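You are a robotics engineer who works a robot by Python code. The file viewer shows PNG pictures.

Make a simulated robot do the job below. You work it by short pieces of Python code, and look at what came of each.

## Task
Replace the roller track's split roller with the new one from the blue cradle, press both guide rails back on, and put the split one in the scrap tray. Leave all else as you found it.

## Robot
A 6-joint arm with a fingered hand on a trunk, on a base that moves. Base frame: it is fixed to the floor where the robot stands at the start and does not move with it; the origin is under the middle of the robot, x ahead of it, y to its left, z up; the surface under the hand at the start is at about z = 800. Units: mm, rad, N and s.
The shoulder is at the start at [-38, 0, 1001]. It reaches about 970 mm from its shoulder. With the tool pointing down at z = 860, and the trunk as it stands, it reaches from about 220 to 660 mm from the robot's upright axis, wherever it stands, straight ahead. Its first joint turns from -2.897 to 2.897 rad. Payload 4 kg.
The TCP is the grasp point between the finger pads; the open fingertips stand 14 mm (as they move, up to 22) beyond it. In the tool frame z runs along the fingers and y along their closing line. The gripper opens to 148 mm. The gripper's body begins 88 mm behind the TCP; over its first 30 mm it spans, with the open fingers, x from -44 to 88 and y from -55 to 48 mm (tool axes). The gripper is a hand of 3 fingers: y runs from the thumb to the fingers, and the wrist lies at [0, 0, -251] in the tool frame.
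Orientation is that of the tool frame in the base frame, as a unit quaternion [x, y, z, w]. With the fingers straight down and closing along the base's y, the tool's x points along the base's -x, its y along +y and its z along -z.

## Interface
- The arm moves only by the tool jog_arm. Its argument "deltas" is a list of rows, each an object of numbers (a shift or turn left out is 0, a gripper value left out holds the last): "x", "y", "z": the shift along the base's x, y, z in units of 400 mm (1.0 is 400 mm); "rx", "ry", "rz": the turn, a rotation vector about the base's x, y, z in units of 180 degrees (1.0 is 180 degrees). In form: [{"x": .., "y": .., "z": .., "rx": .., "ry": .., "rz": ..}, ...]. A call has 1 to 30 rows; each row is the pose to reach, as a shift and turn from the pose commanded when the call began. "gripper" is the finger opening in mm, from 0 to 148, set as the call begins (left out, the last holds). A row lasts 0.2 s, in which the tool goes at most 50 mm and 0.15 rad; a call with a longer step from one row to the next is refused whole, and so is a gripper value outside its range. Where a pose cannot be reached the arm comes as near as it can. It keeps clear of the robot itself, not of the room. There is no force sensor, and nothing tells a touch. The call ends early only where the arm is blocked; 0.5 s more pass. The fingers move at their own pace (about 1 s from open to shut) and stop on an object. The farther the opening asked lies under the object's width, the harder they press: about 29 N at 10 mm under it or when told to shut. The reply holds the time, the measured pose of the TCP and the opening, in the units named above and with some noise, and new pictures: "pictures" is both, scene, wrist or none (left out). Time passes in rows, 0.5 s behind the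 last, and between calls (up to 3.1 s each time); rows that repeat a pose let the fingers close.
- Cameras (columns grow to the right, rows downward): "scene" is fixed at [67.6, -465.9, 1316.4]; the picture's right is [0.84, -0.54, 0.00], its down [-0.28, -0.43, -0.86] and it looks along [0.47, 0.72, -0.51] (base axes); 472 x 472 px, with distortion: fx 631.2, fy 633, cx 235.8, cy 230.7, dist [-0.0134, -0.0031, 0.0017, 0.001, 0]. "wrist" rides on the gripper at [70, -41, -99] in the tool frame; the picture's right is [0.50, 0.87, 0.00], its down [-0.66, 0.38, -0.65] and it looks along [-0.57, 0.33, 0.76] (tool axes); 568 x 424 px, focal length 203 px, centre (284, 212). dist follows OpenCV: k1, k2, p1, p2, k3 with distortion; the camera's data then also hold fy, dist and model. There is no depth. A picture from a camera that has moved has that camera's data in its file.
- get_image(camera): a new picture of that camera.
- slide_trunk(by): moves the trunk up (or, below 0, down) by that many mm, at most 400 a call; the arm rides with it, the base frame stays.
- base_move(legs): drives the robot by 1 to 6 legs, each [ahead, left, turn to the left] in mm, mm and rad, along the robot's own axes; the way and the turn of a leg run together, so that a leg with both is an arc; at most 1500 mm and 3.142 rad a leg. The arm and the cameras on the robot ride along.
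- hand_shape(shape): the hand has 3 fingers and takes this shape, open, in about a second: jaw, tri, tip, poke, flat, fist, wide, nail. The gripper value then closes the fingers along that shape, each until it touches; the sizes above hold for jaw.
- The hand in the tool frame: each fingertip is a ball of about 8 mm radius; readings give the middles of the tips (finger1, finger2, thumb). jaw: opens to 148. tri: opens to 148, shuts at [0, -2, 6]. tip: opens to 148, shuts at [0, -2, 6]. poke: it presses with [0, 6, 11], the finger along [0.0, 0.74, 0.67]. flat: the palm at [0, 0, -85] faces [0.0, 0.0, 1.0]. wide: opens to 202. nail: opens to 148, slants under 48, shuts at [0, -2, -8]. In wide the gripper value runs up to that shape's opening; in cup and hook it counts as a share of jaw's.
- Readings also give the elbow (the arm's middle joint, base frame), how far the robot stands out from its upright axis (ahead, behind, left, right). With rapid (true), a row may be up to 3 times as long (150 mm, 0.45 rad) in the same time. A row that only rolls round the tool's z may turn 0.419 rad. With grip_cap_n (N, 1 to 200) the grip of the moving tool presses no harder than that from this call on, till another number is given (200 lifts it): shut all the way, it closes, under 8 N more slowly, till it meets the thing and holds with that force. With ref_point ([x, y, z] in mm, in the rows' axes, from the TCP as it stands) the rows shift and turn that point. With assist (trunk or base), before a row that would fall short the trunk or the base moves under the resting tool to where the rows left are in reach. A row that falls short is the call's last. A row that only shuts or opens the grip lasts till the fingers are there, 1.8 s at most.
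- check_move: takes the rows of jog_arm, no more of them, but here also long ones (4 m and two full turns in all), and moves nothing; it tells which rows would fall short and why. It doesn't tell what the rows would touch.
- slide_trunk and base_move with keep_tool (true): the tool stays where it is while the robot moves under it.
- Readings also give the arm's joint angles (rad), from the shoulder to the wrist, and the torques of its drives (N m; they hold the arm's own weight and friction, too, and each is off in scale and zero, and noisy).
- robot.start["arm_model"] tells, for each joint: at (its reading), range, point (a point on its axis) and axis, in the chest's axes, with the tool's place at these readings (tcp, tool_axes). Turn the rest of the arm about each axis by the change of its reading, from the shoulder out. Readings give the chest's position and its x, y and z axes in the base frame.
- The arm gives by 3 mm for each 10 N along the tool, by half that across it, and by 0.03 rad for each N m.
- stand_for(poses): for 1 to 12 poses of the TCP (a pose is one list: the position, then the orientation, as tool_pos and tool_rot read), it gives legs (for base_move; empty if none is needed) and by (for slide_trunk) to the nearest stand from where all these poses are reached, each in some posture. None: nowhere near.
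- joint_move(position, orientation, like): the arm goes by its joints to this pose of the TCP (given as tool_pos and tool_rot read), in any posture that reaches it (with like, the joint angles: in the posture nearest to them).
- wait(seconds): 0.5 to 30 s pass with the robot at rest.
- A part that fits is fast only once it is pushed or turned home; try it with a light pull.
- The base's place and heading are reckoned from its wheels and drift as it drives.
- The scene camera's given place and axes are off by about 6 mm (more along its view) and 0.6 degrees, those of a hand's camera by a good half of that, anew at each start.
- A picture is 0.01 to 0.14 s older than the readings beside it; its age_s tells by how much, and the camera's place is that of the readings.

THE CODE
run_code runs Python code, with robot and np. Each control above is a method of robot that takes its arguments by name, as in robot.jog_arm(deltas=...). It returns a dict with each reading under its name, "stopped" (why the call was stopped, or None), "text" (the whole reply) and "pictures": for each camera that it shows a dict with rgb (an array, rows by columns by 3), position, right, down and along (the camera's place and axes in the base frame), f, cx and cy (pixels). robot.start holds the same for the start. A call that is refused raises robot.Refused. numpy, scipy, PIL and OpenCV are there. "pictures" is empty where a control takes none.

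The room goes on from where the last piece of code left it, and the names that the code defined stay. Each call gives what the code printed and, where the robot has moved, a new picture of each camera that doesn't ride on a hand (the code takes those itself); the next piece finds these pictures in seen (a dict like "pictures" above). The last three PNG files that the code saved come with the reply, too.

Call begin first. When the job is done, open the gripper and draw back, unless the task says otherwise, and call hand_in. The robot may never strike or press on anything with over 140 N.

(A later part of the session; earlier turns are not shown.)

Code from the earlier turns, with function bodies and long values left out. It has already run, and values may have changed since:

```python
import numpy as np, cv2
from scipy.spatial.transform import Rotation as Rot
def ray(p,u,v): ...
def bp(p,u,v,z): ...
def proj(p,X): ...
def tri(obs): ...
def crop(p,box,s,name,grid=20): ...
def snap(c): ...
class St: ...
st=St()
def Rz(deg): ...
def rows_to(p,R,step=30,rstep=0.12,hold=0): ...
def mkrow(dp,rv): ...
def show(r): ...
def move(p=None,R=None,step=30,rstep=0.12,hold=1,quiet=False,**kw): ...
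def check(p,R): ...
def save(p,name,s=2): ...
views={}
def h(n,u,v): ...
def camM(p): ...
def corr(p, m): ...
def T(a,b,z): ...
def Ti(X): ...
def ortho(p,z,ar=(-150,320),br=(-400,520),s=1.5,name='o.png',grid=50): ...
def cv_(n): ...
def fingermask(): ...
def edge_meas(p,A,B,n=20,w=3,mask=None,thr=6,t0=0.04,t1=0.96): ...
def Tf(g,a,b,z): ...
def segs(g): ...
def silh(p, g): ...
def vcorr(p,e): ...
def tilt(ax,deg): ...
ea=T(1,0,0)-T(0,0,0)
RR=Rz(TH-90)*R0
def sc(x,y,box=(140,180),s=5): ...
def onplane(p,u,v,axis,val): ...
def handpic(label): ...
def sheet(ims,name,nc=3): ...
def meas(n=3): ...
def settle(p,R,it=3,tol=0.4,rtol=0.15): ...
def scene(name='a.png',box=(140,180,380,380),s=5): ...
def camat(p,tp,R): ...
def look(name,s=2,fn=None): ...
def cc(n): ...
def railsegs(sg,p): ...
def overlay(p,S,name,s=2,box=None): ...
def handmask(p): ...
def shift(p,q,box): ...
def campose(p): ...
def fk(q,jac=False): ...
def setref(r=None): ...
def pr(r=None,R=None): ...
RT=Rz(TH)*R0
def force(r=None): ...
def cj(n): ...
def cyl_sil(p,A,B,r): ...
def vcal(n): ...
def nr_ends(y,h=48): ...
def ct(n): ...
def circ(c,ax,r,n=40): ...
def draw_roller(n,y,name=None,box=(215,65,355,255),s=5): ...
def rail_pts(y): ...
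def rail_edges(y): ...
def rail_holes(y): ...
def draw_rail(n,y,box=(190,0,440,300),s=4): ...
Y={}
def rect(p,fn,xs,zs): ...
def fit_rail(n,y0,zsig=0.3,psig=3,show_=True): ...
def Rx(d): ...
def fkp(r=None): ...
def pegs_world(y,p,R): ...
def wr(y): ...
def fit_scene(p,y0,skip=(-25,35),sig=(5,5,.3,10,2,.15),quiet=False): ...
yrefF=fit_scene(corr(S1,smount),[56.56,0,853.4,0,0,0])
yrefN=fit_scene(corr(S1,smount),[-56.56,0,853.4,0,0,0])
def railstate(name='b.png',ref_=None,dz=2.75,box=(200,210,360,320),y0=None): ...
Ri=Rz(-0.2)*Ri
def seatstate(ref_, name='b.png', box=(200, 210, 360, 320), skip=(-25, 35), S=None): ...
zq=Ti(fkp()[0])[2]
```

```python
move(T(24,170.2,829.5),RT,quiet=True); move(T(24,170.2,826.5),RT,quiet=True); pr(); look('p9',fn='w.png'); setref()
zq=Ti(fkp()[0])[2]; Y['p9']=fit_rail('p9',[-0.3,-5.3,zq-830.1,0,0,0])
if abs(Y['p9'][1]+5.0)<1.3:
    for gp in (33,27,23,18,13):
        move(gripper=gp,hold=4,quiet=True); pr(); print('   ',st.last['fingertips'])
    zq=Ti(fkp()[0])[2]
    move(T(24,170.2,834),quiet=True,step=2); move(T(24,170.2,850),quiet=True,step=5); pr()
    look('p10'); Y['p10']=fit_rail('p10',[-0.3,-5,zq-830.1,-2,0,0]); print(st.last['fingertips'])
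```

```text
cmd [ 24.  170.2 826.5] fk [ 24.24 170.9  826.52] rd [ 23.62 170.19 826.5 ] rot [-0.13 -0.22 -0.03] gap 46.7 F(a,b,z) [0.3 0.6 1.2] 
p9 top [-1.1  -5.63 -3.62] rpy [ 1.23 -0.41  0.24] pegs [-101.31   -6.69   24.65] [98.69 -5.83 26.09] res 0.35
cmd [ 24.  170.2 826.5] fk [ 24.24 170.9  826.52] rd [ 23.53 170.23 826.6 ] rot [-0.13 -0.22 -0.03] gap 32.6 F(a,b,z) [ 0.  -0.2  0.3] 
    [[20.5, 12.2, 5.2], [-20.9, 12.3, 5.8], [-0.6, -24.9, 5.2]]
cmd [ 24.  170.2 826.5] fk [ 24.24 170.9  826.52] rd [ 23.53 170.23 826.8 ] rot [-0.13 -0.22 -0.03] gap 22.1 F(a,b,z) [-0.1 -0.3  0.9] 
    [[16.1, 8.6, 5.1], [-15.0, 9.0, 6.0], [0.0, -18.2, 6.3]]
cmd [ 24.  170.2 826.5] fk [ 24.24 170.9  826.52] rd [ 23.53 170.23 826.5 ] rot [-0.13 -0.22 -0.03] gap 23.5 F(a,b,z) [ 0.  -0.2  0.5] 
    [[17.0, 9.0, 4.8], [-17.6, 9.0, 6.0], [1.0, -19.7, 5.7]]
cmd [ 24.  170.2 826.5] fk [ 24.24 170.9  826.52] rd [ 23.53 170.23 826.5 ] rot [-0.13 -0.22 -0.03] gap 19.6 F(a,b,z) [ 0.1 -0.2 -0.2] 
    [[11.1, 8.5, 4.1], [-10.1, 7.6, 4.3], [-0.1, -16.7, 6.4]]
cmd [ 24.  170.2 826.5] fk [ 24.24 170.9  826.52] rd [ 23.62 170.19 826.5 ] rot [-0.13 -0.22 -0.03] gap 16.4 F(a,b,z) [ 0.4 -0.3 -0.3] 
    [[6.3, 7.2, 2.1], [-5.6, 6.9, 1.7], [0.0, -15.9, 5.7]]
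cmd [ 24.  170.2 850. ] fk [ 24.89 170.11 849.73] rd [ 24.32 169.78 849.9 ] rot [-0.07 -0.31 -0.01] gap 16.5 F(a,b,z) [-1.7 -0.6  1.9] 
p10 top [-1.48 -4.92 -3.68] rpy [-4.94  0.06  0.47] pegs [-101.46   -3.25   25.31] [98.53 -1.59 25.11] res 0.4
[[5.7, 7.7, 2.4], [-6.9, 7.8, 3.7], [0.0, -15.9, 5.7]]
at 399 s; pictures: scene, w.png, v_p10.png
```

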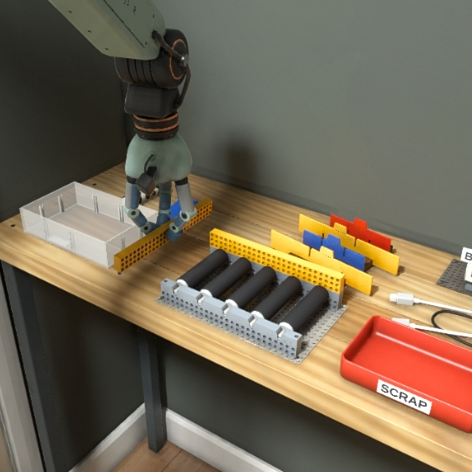

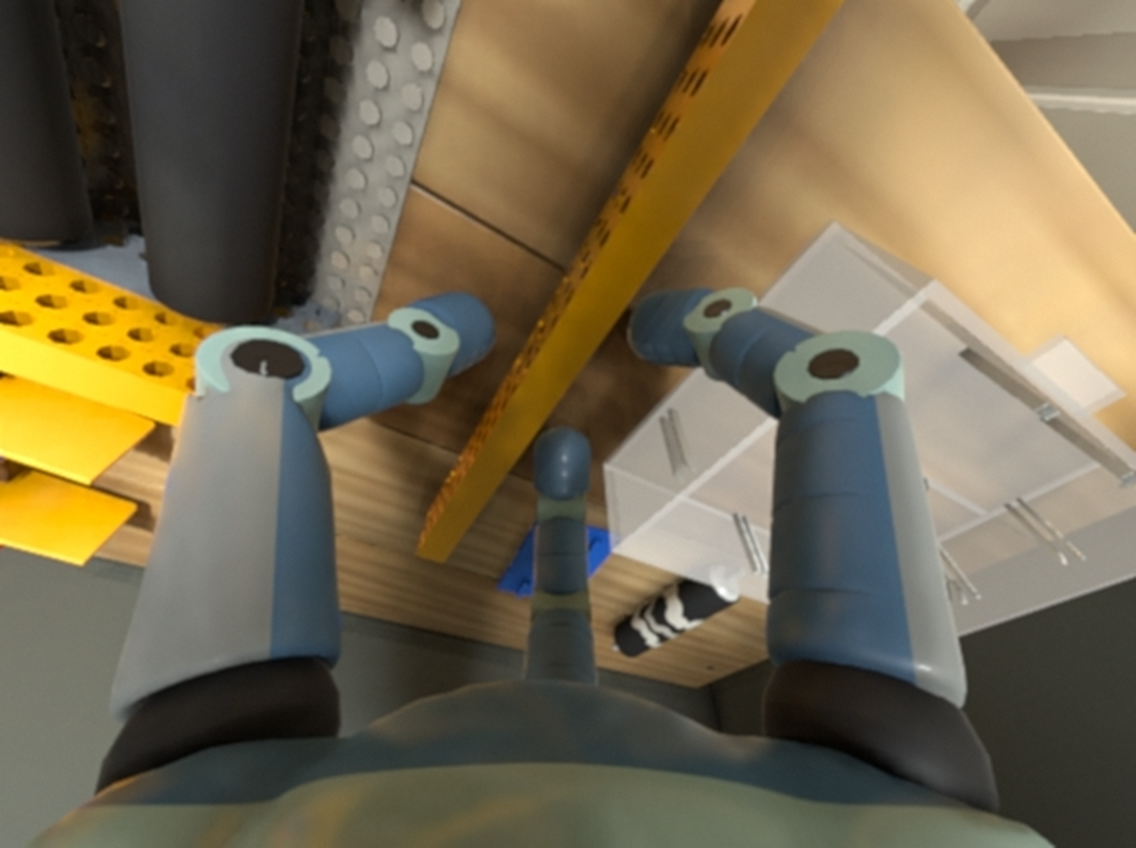

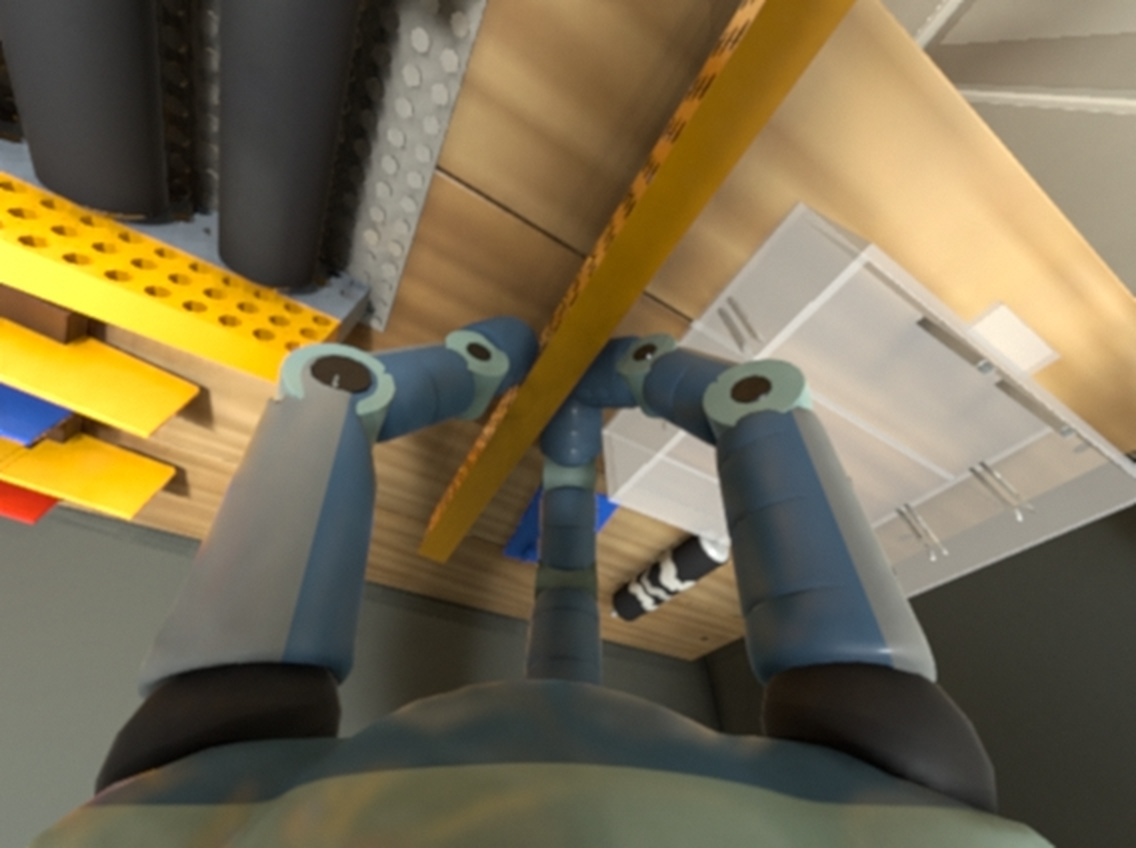

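```python
move(T(24,170,915),quiet=True,step=12)
move(T(-52,5,915),RR,quiet=True,step=20,rstep=0.08); pr(); look('j0',fn='w.png'); Y['j0']=fit_rail('j0',Y['p10'])
Rj=Rz(0.3)*tilt(ea,-0.3)*RR*Rx(6.2)
NB=(150,240,320,370)
move(T(-53.5,0.8,868),Rj,quiet=True,step=8); pr(); railstate(ref_=yrefN,dz=5.5,box=NB)
move(T(-53.5,0.8,859),Rj,quiet=True,step=4); pr(); railstate(ref_=yrefN,dz=5.5,box=NB); look('j1',fn='w.png'); Y['j1']=fit_rail('j1',Y['p10'])
print('now',pegs_world(Y['j1'],*fkp()))
print('ref',pegs_world(Y['n3'],T(-51.06,0.78,849.07),Rot.from_rotvec(np.radians([-0.16,0.04,-0.02]))*RR))
print('ref',pegs_world(Y['n2'],T(-50.13,0.55,849.6),Rot.from_rotvec(np.radians([-0.15,-0.08,-0.02]))*RR))
```

```text
cmd [-52.   5. 915.] fk [-51.4    4.62 914.95] rd [-50.83   4.07 915.3 ] rot [0.15 0.09 0.31] gap 16.5 F(a,b,z) [-5.1  2.   8.9] 
j0 top [-1.83 -4.85 -4.65] rpy [-4.09  0.53  0.43] pegs [-101.57   -3.54   25.2 ] [98.42 -2.03 23.35] res 0.48
cmd [-53.5   0.8 868. ] fk [-54.11   1.11 866.27] rd [-52.52   1.85 866.7 ] rot [-0.07  0.09 -0.21] gap 16.5 F(a,b,z) [-0.8  1.7  4.5] 
   rail-ref [-3.07 -0.55 18.4  -0.14  0.17 -0.52] pegs [-4.05 -0.46 18.11 -2.22 -0.48 18.69]
cmd [-53.5   0.8 859. ] fk [-53.69   1.18 858.57] rd [-52.99   1.51 860.  ] rot [-0.07 -0.03 -0.18] gap 16.5 F(a,b,z) [-0.7  2.1  4.9] 
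   rail-ref [-2.97  0.06 10.7  -0.31  0.11 -0.48] pegs [-3.97  0.12 10.51 -2.27  0.11 10.89]
j1 top [-1.69 -4.68 -4.47] rpy [-2.23  0.33  0.5 ] pegs [-101.53   -4.43   25.08] [98.46 -2.67 23.94] res 0.51
now [[ -60.58 -100.52  834.79]
 [ -59.14   99.47  834.42]
 [ -57.86   -0.49  863.53]]
ref [[ -56.31 -100.34  825.38]
 [ -56.78   99.66  826.99]
 [ -56.23   -0.58  855.18]]
ref [[ -56.19 -100.73  825.32]
 [ -55.76   99.27  823.97]
 [ -55.03   -0.54  853.63]]
at 409 s; pictures: scene, b.png, w.png
```

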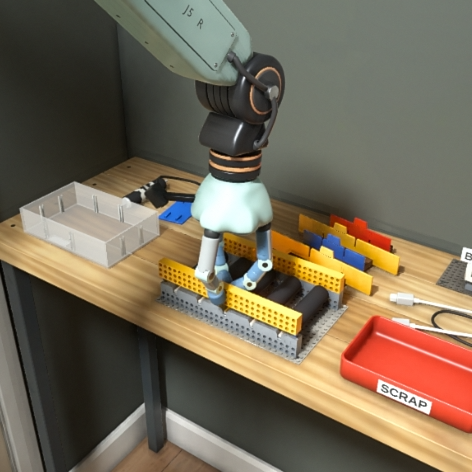

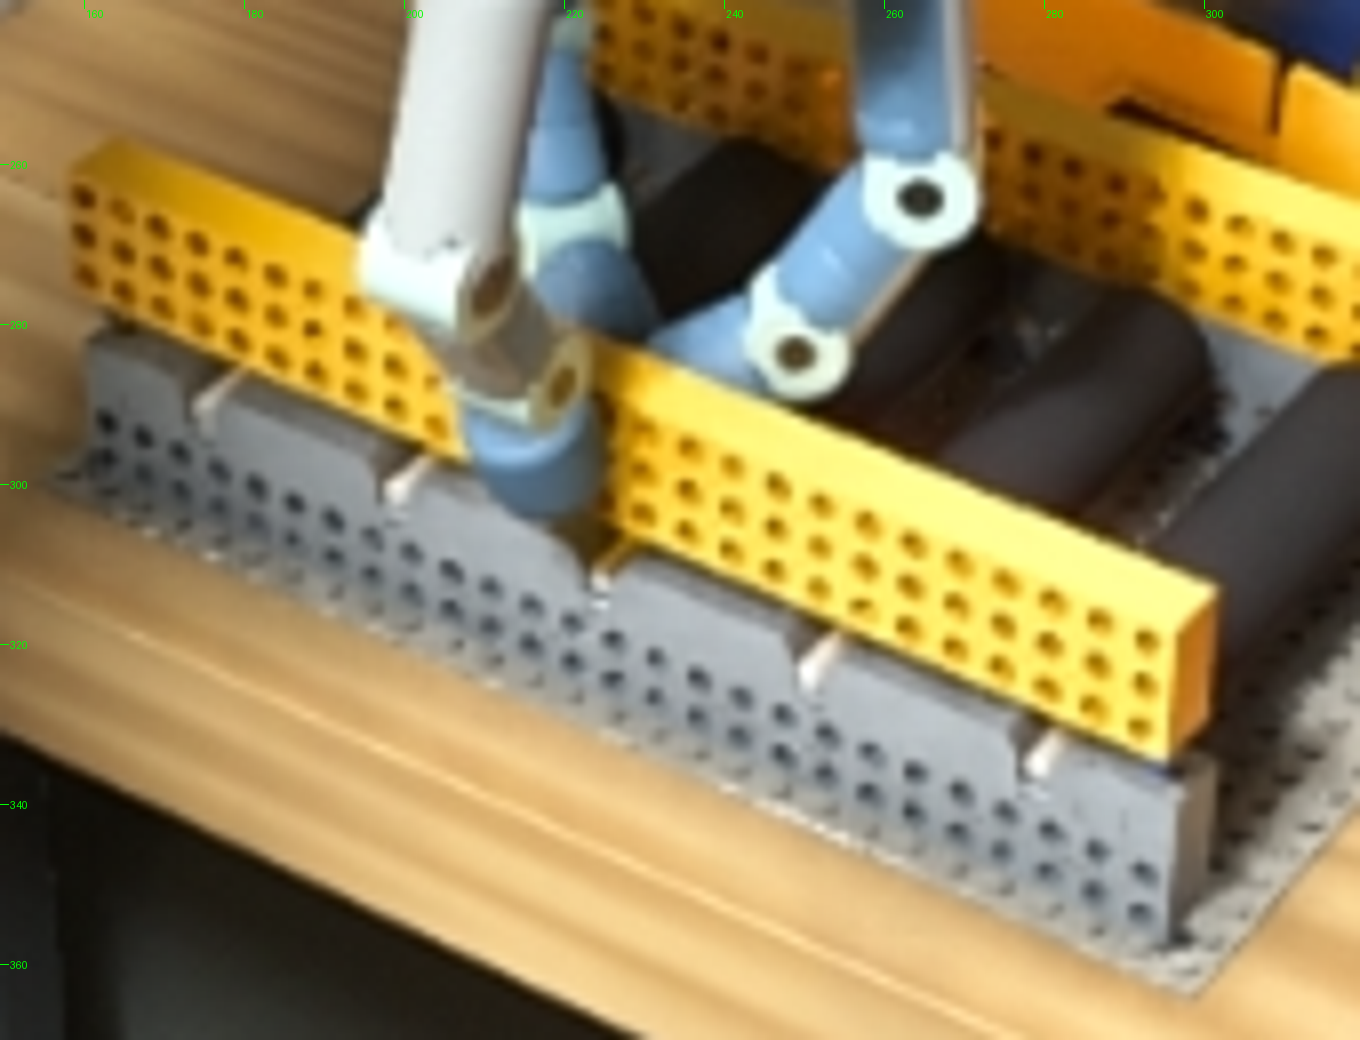

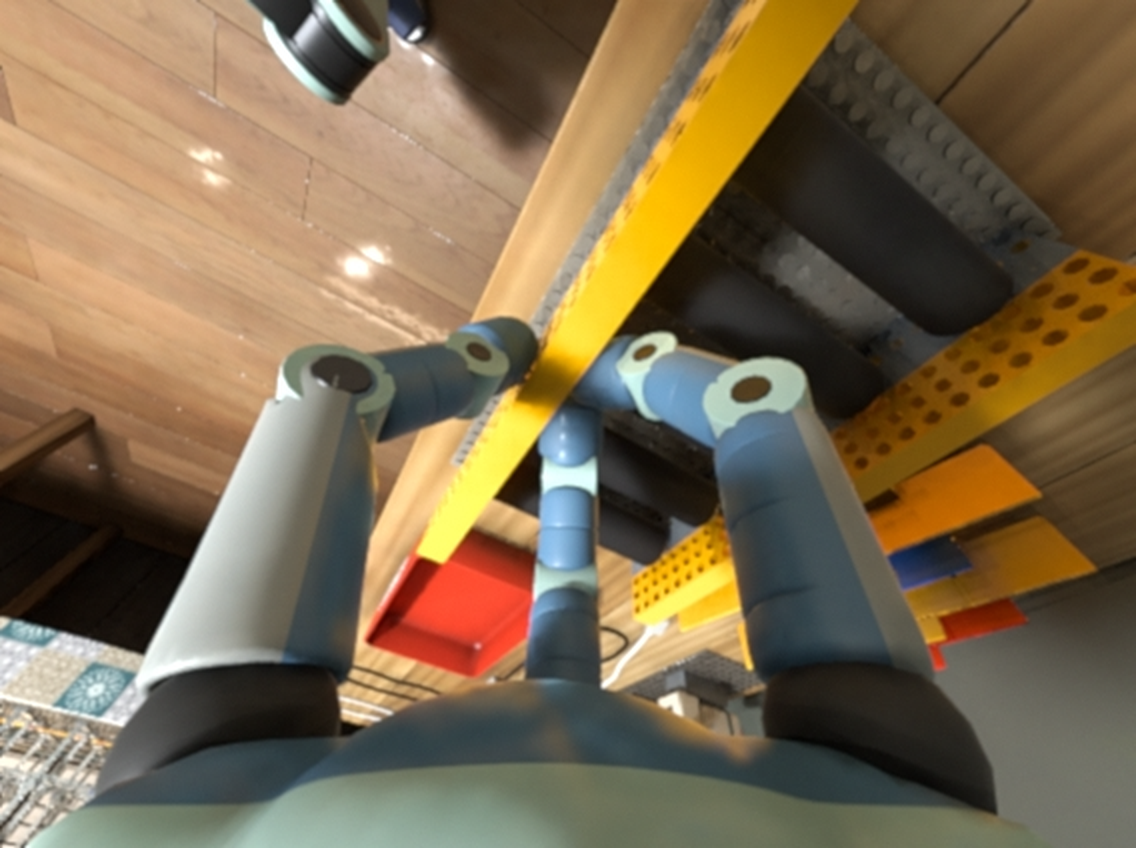

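```python
Rj=Rz(0.45)*Rj
move(T(-50.9,0.8,857),Rj,quiet=True); pr(); railstate(ref_=yrefN,dz=5.5,box=NB); setref()
for z in (855.5,854,852.5,851,849.5,848):
    move(T(-50.9,0.8,z),Rj,quiet=True); pr(); railstate(ref_=yrefN,dz=5.5,box=NB)
    if force()[2]>5: break
look('j2')
```

```text
cmd [-50.9   0.8 857. ] fk [-50.88   1.68 855.58] rd [-49.2    0.99 855.1 ] rot [-0.01  0.05 -0.11] gap 16.5 F(a,b,z) [-0.8  2.6  4.6] 
   rail-ref [ 0.33  0.36  7.72 -0.41  0.25  0.08] pegs [ 0.26  0.49  7.28 -0.03  0.49  8.15]
cmd [-50.9   0.8 855.5] fk [-50.34   1.68 854.75] rd [-50.02   1.88 855.3 ] rot [-0.11  0.08 -0.14] gap 16.5 F(a,b,z) [-0.9 -1.2 -0.2] 
   rail-ref [ 0.77  0.62  6.88 -0.1  -0.04 -0.07] pegs [0.59 0.6  6.95 0.85 0.6  6.8 ]
cmd [-50.9   0.8 854. ] fk [-51.07   1.42 853.91] rd [-49.97   0.45 854.7 ] rot [-0.1   0.08 -0.13] gap 16.5 F(a,b,z) [ 0.6 -0.8  0.6] 
   rail-ref [ 0.6   0.37  6.04 -0.58 -0.03 -0.03] pegs [0.26 0.36 6.09 0.36 0.36 5.98]
cmd [-50.9   0.8 852.5] fk [-49.88   1.66 853.76] rd [-49.62   0.51 854.6 ] rot [-0.08  0.02 -0.07] gap 16.5 F(a,b,z) [-2.  -2.2  3.2] 
   rail-ref [ 0.77  0.18  5.89 -1.17 -0.04 -0.04] pegs [0.1  0.15 5.97 0.26 0.16 5.82]
cmd [-50.9   0.8 851. ] fk [-50.29   1.43 851.49] rd [-50.23   2.4  853.  ] rot [-0.07  0.03 -0.11] gap 16.5 F(a,b,z) [-0.5 -1.6 -0.6] 
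   rail-ref [ 0.3   0.01  3.61 -1.09 -0.66 -0.17] pegs [-0.54 -0.32  4.78  0.02 -0.33  2.46]
cmd [-50.9   0.8 849.5] fk [-50.5    2.04 849.66] rd [-49.92   1.84 850.8 ] rot [-0.1  0.2 -0.1] gap 16.7 F(a,b,z) [-2.  -2.3  1.1] 
   rail-ref [ 1.24  0.45  1.8  -2.26 -0.86 -0.08] pegs [0.01 0.02 3.32 0.19 0.   0.3 ]
cmd [-50.9   0.8 848. ] fk [-50.3    0.66 848.15] rd [-50.56  -0.17 849.  ] rot [-0.1   0.14 -0.2 ] gap 16.7 F(a,b,z) [-1.9 -0.7  0.2] 
   rail-ref [ 0.91 -0.22  0.28 -2.27 -0.19 -0.14] pegs [-0.48 -0.31  0.64  0.   -0.31 -0.04]
at 413 s; pictures: scene, b.png, v_j2.png
```

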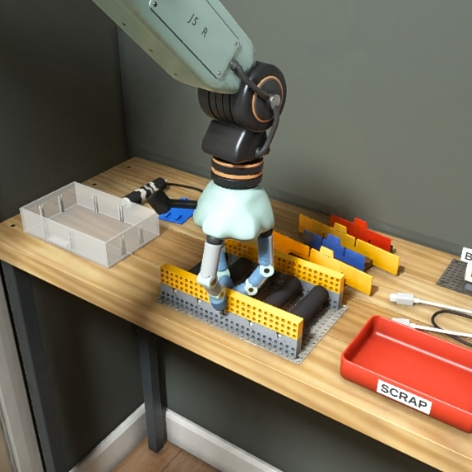

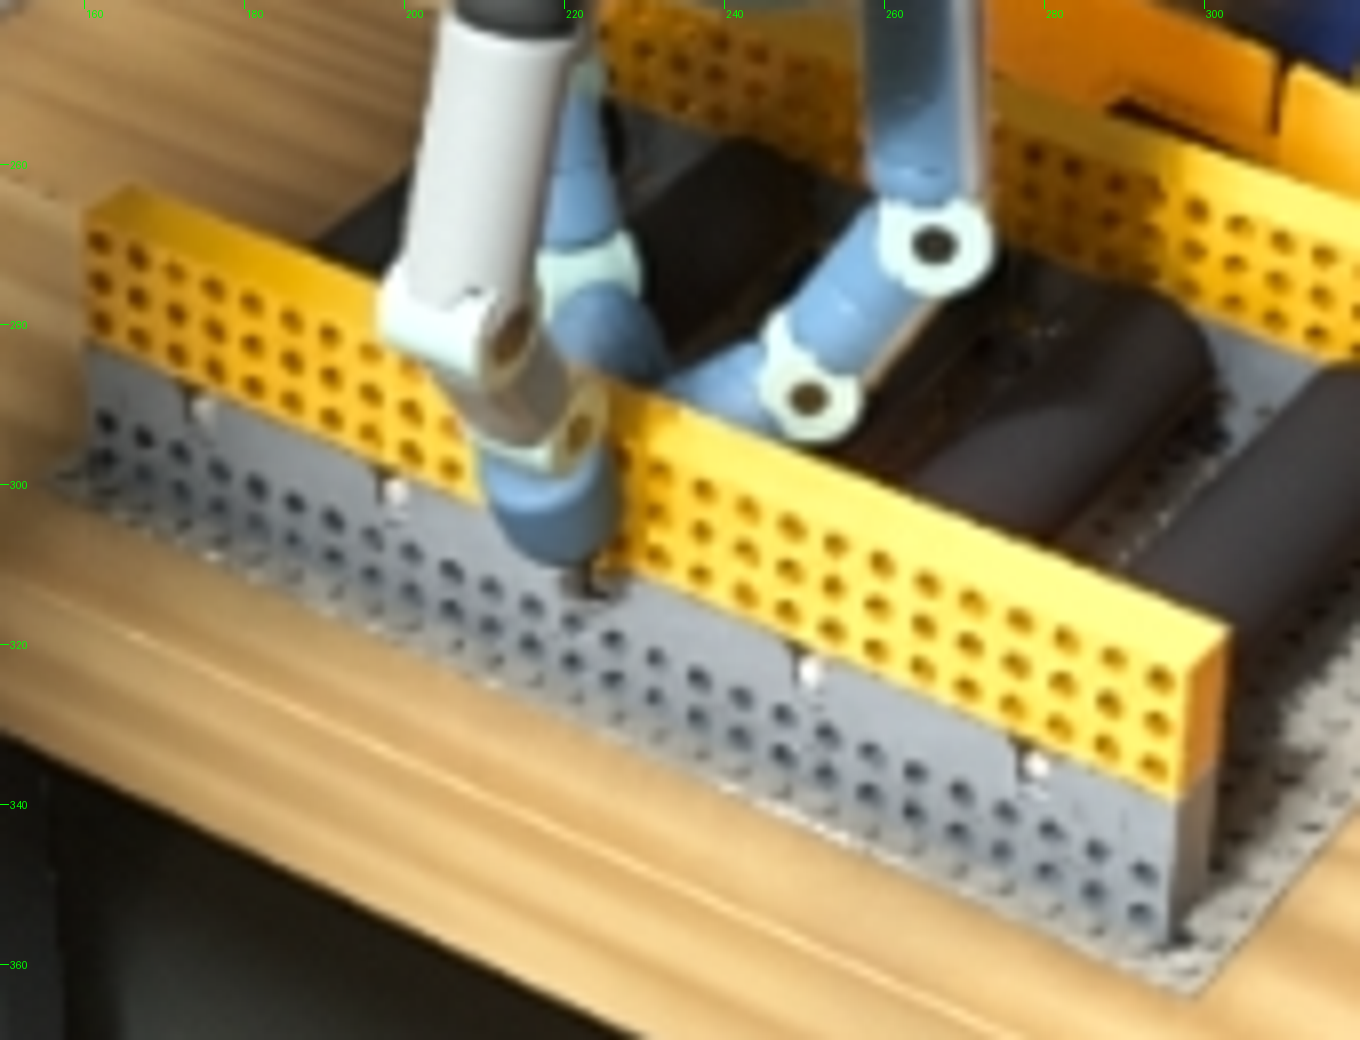

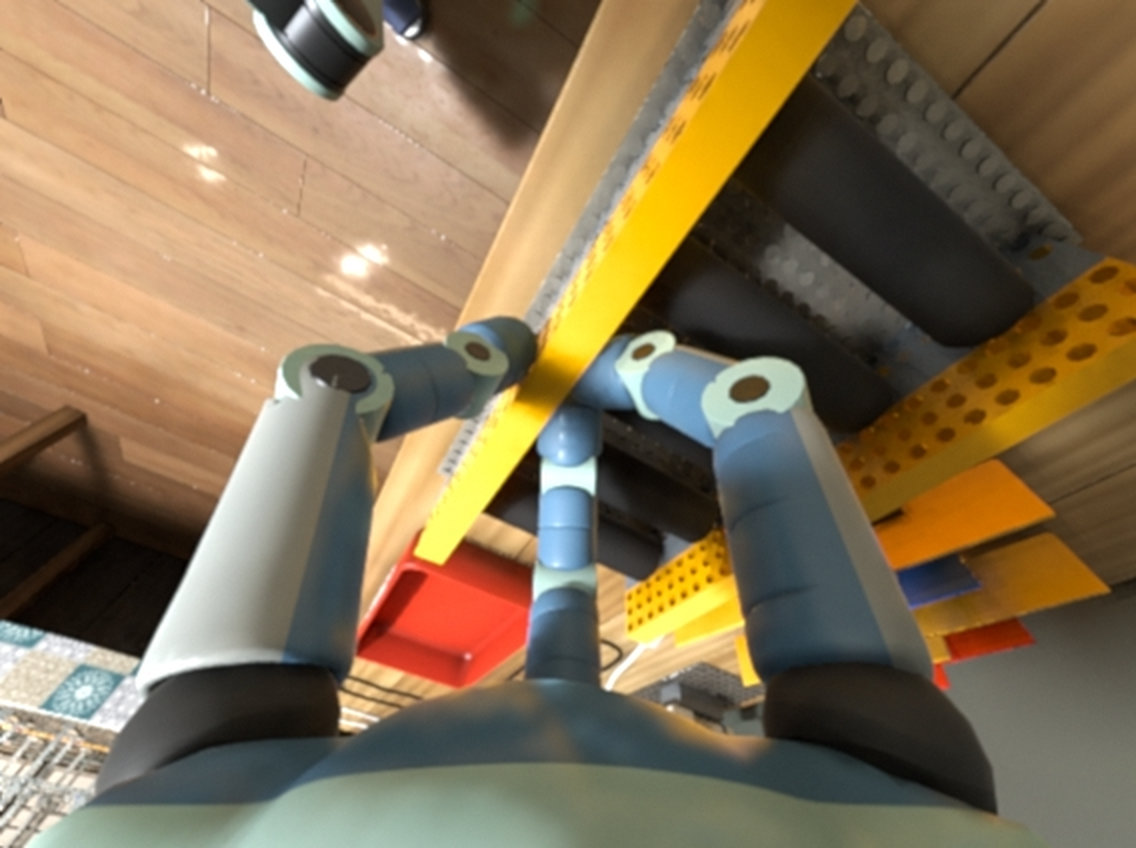

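```python
for z in (846,844,842,840.5):
    move(T(-51.4,0.8,z),Rj,quiet=True); pr(); seatstate(yrefN,box=NB)
    if force()[2]>14: break
for z in (845,847,848,849,850,851):
    move(T(-51.4,0.8,z),Rj,quiet=True); pr(); y=seatstate(yrefN,box=NB)
    if force()[2]<-2.8 or y[2]-yrefN[2]>1: break
```

```text
cmd [-51.4   0.8 846. ] fk [-50.73   0.85 847.49] rd [-50.91  -0.24 848.6 ] rot [-0.06  0.04 -0.19] gap 16.5 F(a,b,z) [-1.1 -0.8  4.1] 
   seat [ 0.   -0.18  0.18 -0.54 -0.1  -0.01]
cmd [-51.4   0.8 844. ] fk [-50.24   0.77 847.44] rd [-51.51  -0.64 848.3 ] rot [-0.03 -0.07 -0.18] gap 17.0 F(a,b,z) [-0.8 -0.5  9. ] 
   seat [ 0.   -0.01 -0.04 -0.05 -0.06 -0.01]
cmd [-51.4   0.8 842. ] fk [-49.89   0.74 846.93] rd [-50.16   1.29 846.4 ] rot [-0.02 -0.13 -0.18] gap 17.6 F(a,b,z) [-0.9 -0.9 13.6] 
   seat [ 0.    0.01 -0.02  0.07 -0.06 -0.01]
cmd [-51.4   0.8 840.5] fk [-49.28   0.63 846.52] rd [-50.01   1.12 846.  ] rot [-0.02 -0.13 -0.18] gap 18.1 F(a,b,z) [-2.2  1.2 15.9] 
   seat [ 0.   -0.03 -0.02  0.04 -0.01 -0.  ]
cmd [-51.4   0.8 845. ] fk [-49.28   1.33 847.51] rd [-50.03   1.34 846.5 ] rot [-0.05 -0.14 -0.09] gap 17.7 F(a,b,z) [-2.9 -1.2  6.5] 
   seat [ 0.   -0.04 -0.02 -0.13 -0.04 -0.  ]
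cmd [-51.4   0.8 847. ] fk [-50.12   1.44 848.07] rd [-49.35   0.62 848.3 ] rot [-0.09  0.02 -0.1 ] gap 16.9 F(a,b,z) [-2.6 -2.4  1.1] 
   seat [ 0.   -0.02 -0.04  0.06 -0.03 -0.01]
cmd [-51.4   0.8 848. ] fk [-50.9    0.86 848.15] rd [-49.62   0.51 848.6 ] rot [-0.05 -0.02 -0.19] gap 16.5 F(a,b,z) [-0.4 -0.7  0.2] 
   seat [ 0.   -0.08 -0.02 -0.22 -0.01 -0.  ]
cmd [-51.4   0.8 849. ] fk [-50.9    0.86 848.15] rd [-49.75   0.46 848.8 ] rot [-0.05 -0.02 -0.19] gap 16.3 F(a,b,z) [ 0.3 -0.6 -2.5] 
   seat [ 0.   -0.04 -0.02 -0.07 -0.01 -0.  ]
cmd [-51.4   0.8 850. ] fk [-50.61   0.76 849.06] rd [-50.81   0.26 849.4 ] rot [-0.02 -0.13 -0.08] gap 16.3 F(a,b,z) [-0.4 -0.6 -4.4] 
   seat [-0.   -0.09 -0.01 -0.31 -0.02 -0.  ]
at 420 s; pictures: scene, b.png
```

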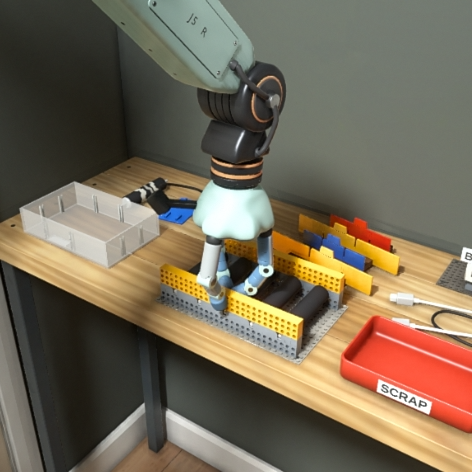

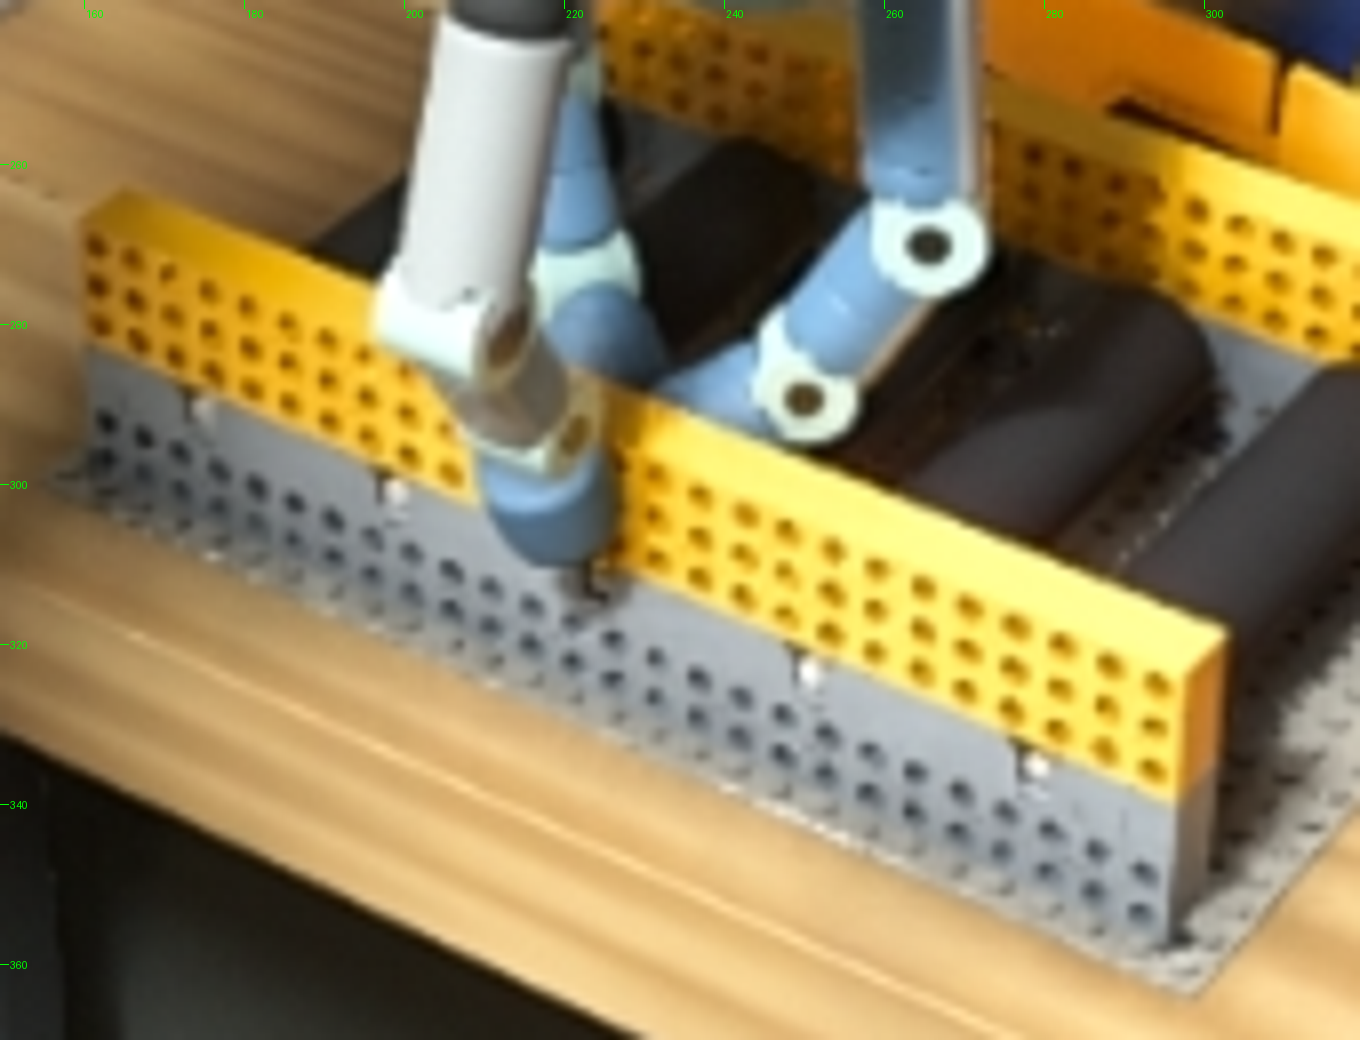

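```python
move(T(-51.4,0.8,844.5),Rj,quiet=True,step=2); pr()
move(T(-51.2,0.8,848.3),Rj,quiet=True,step=2); pr()
for gp in (22,32,46): move(gripper=gp,hold=4,quiet=True)
move(T(-51.2,0.8,885),Rj,quiet=True,step=5); seatstate(yrefN,box=NB)
move(T(20,100,910),RT,quiet=True,hold=0)
move(T(148,230,895),RT,quiet=True,hold=0,gripper=50)
move(T(148,326,885),RT,quiet=True,step=20)
move(T(148,326,850),RT,quiet=True,step=10); pr(); look('u0')
S_=scene('a.png'); seatstate(yrefN,S=S_); seatstate(yrefF,S=S_)
```

```text
cmd [-51.4   0.8 844.5] fk [-49.75   0.69 847.39] rd [-50.84   0.71 847.2 ] rot [-0.01 -0.19 -0.18] gap 17.0 F(a,b,z) [-0.6 -0.6  7.4] 
cmd [-51.2   0.8 848.3] fk [-50.53   1.57 847.53] rd [-50.76   0.89 847.4 ] rot [-0.08  0.02 -0.09] gap 17.1 F(a,b,z) [-2.7 -1.9  2.5] 
   seat [-0.    0.01 -0.04  0.13  0.02 -0.  ]
cmd [148. 326. 850.] fk [149.12 325.44 849.14] rd [148.87 325.23 848.7 ] rot [-0.06 -0.29 -0.2 ] gap 49.6 F(a,b,z) [  5.   -0.7 -12.1] 
   seat [-0.    0.    0.01  0.07  0.05  0.  ]
   seat [-0.   -0.04  0.14 -1.05  0.15  0.01]
at 437 s; pictures: scene, b.png, v_u0.png, a.png
```

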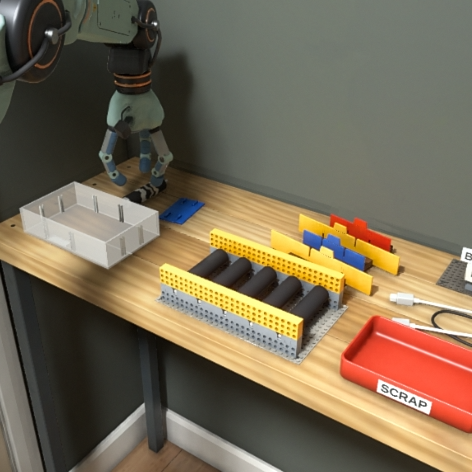

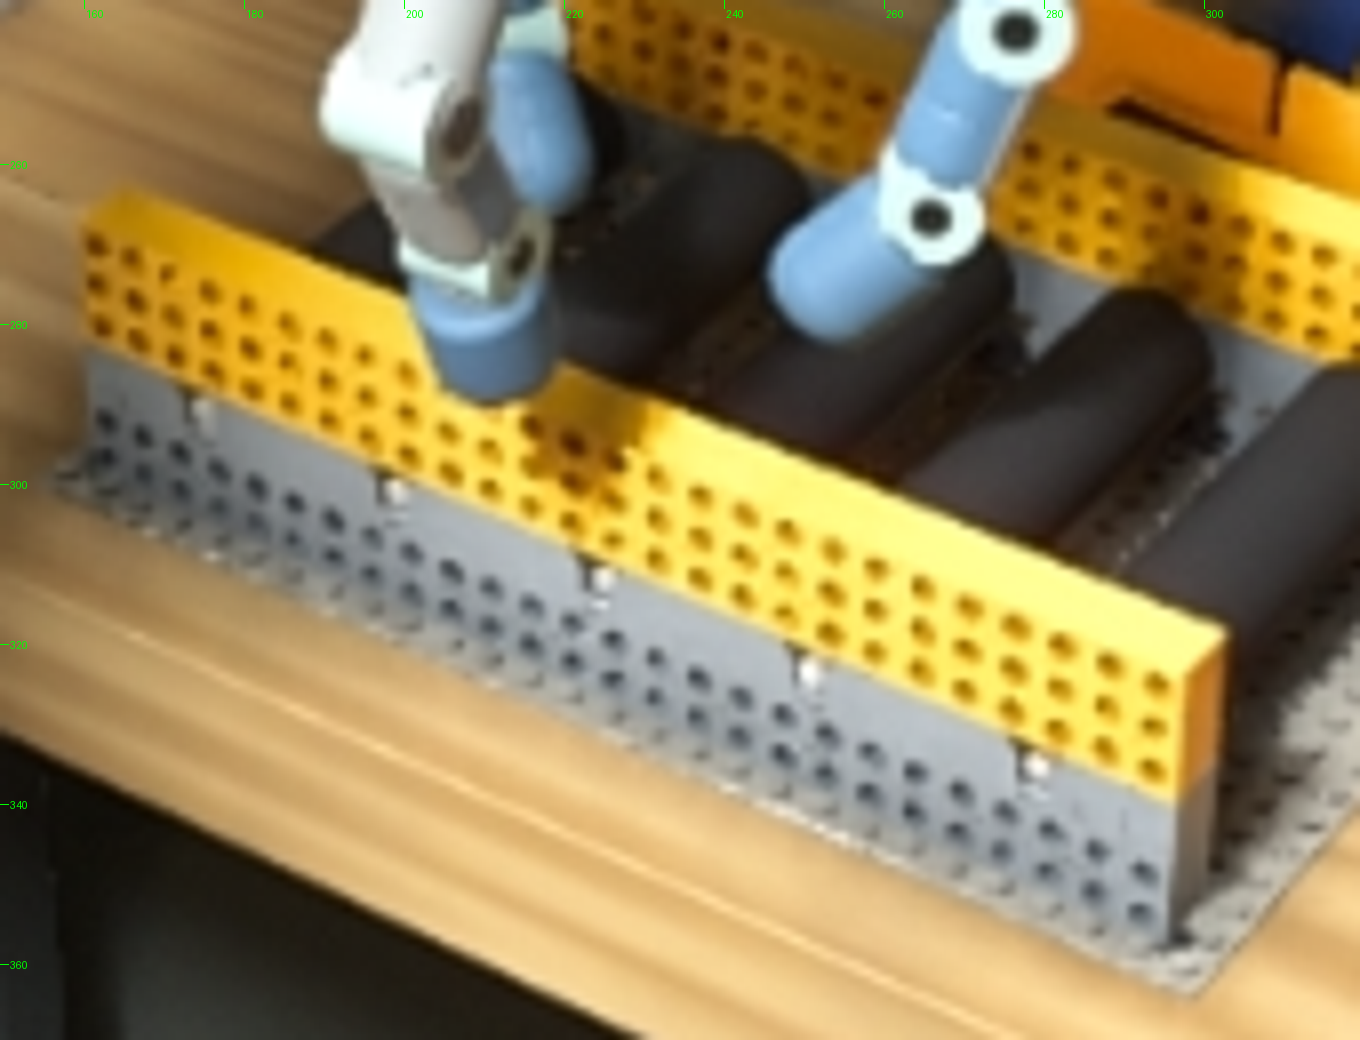

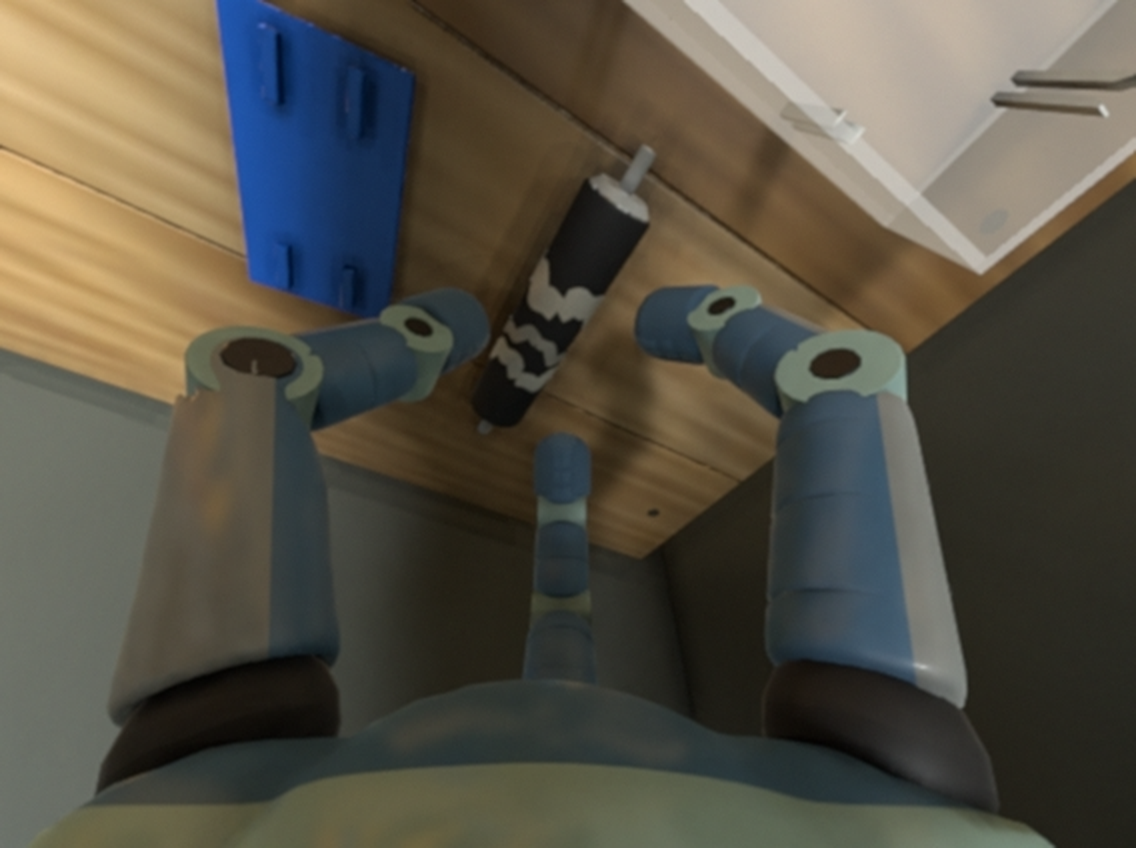

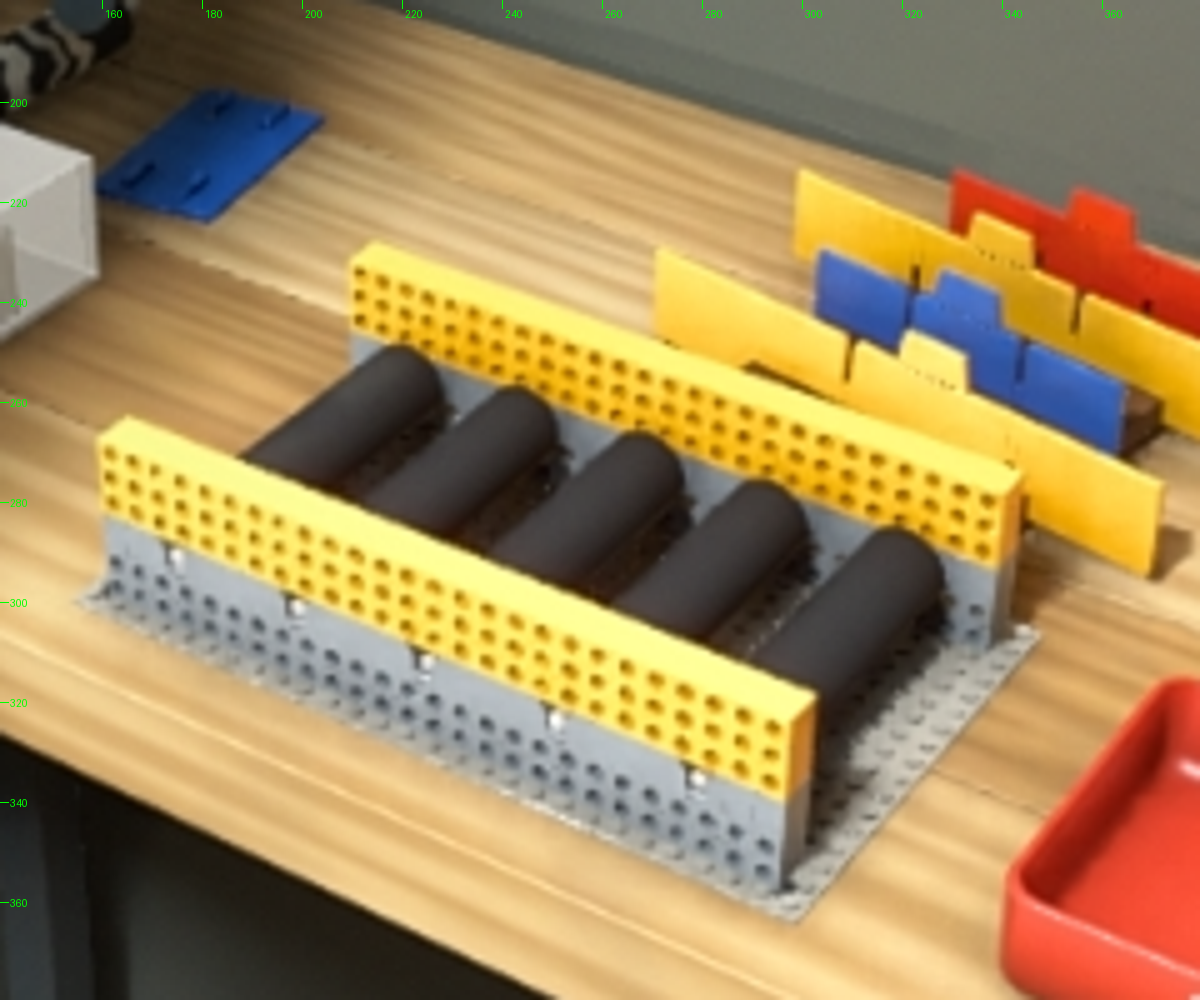

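```python
move(T(148,326,828),RT,quiet=True,step=6); setref()
move(T(148,326,817.8),RT,quiet=True,step=3); pr(); look('u1',fn='w.png')
move(gripper=38,hold=4,quiet=True); move(gripper=28,hold=5,quiet=True); pr(); print(st.last['fingertips'])
move(T(148,326,828),RT,quiet=True,step=2.5); look('u2',fn='w.png'); robot.wait(seconds=3); look('u3',fn='w.png'); print(st.last['fingertips'],shift(views['u2'],views['u3'],(245,140,300,220)))
sheet([draw_roller('u1',[0,-6.5,5.5,0,0]),draw_roller('u3',[0,-5.5,5.5,0,0])],'a.png',2)
ortho(cj('v0'),832,ar=(-100,120),br=(-380,-100),s=3,name='b.png',grid=20)
for o in ([('v0',27,143),('v3',350,530),('v5',522,587)],[('v0',316,133),('v3',407,391),('v5',505,490),('v6',820,374)],[('v0',372,292),('v3',532,462),('v5',626,490)]):
    X,e=tri([(cj(n),(u-.5)/2,(v-.5)/2) for n,u,v in o]); print(Ti(X),e)
```

```text
cmd [148.  326.  817.8] fk [148.79 325.45 816.39] rd [149.21 325.52 817.1 ] rot [-0.06 -0.18 -0.24] gap 49.6 F(a,b,z) [-1.  -0.4  1.1] 
cmd [148.  326.  817.8] fk [148.79 325.45 816.39] rd [149.11 325.56 816.9 ] rot [-0.06 -0.18 -0.24] gap 29.0 F(a,b,z) [-0.9  0.2  0.5] 
[[16.3, 11.2, 3.5], [-16.4, 12.3, 4.5], [0.1, -22.7, 5.6]]
[[17.9, 11.6, 4.9], [-16.7, 12.3, 5.1], [-0.3, -22.8, 7.3]] [ 0.49 -0.48]
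[ -59.05 -316.1   824.29] [array([0.1, 0.4]), array([-0.1,  0.4]), array([-0.2, -0.4])]
[ -58.27 -157.77  822.37] [array([-2. ,  3.9]), array([-4.6,  4.6]), array([-0.3, -1.5]), array([-7.3, -2.2])]
[  33.48 -152.57  831.25] [array([-1.2,  5.4]), array([-0. , -3.4]), array([-3., -0.])]
at 449 s; pictures: scene, w.png, a.png, b.png
```

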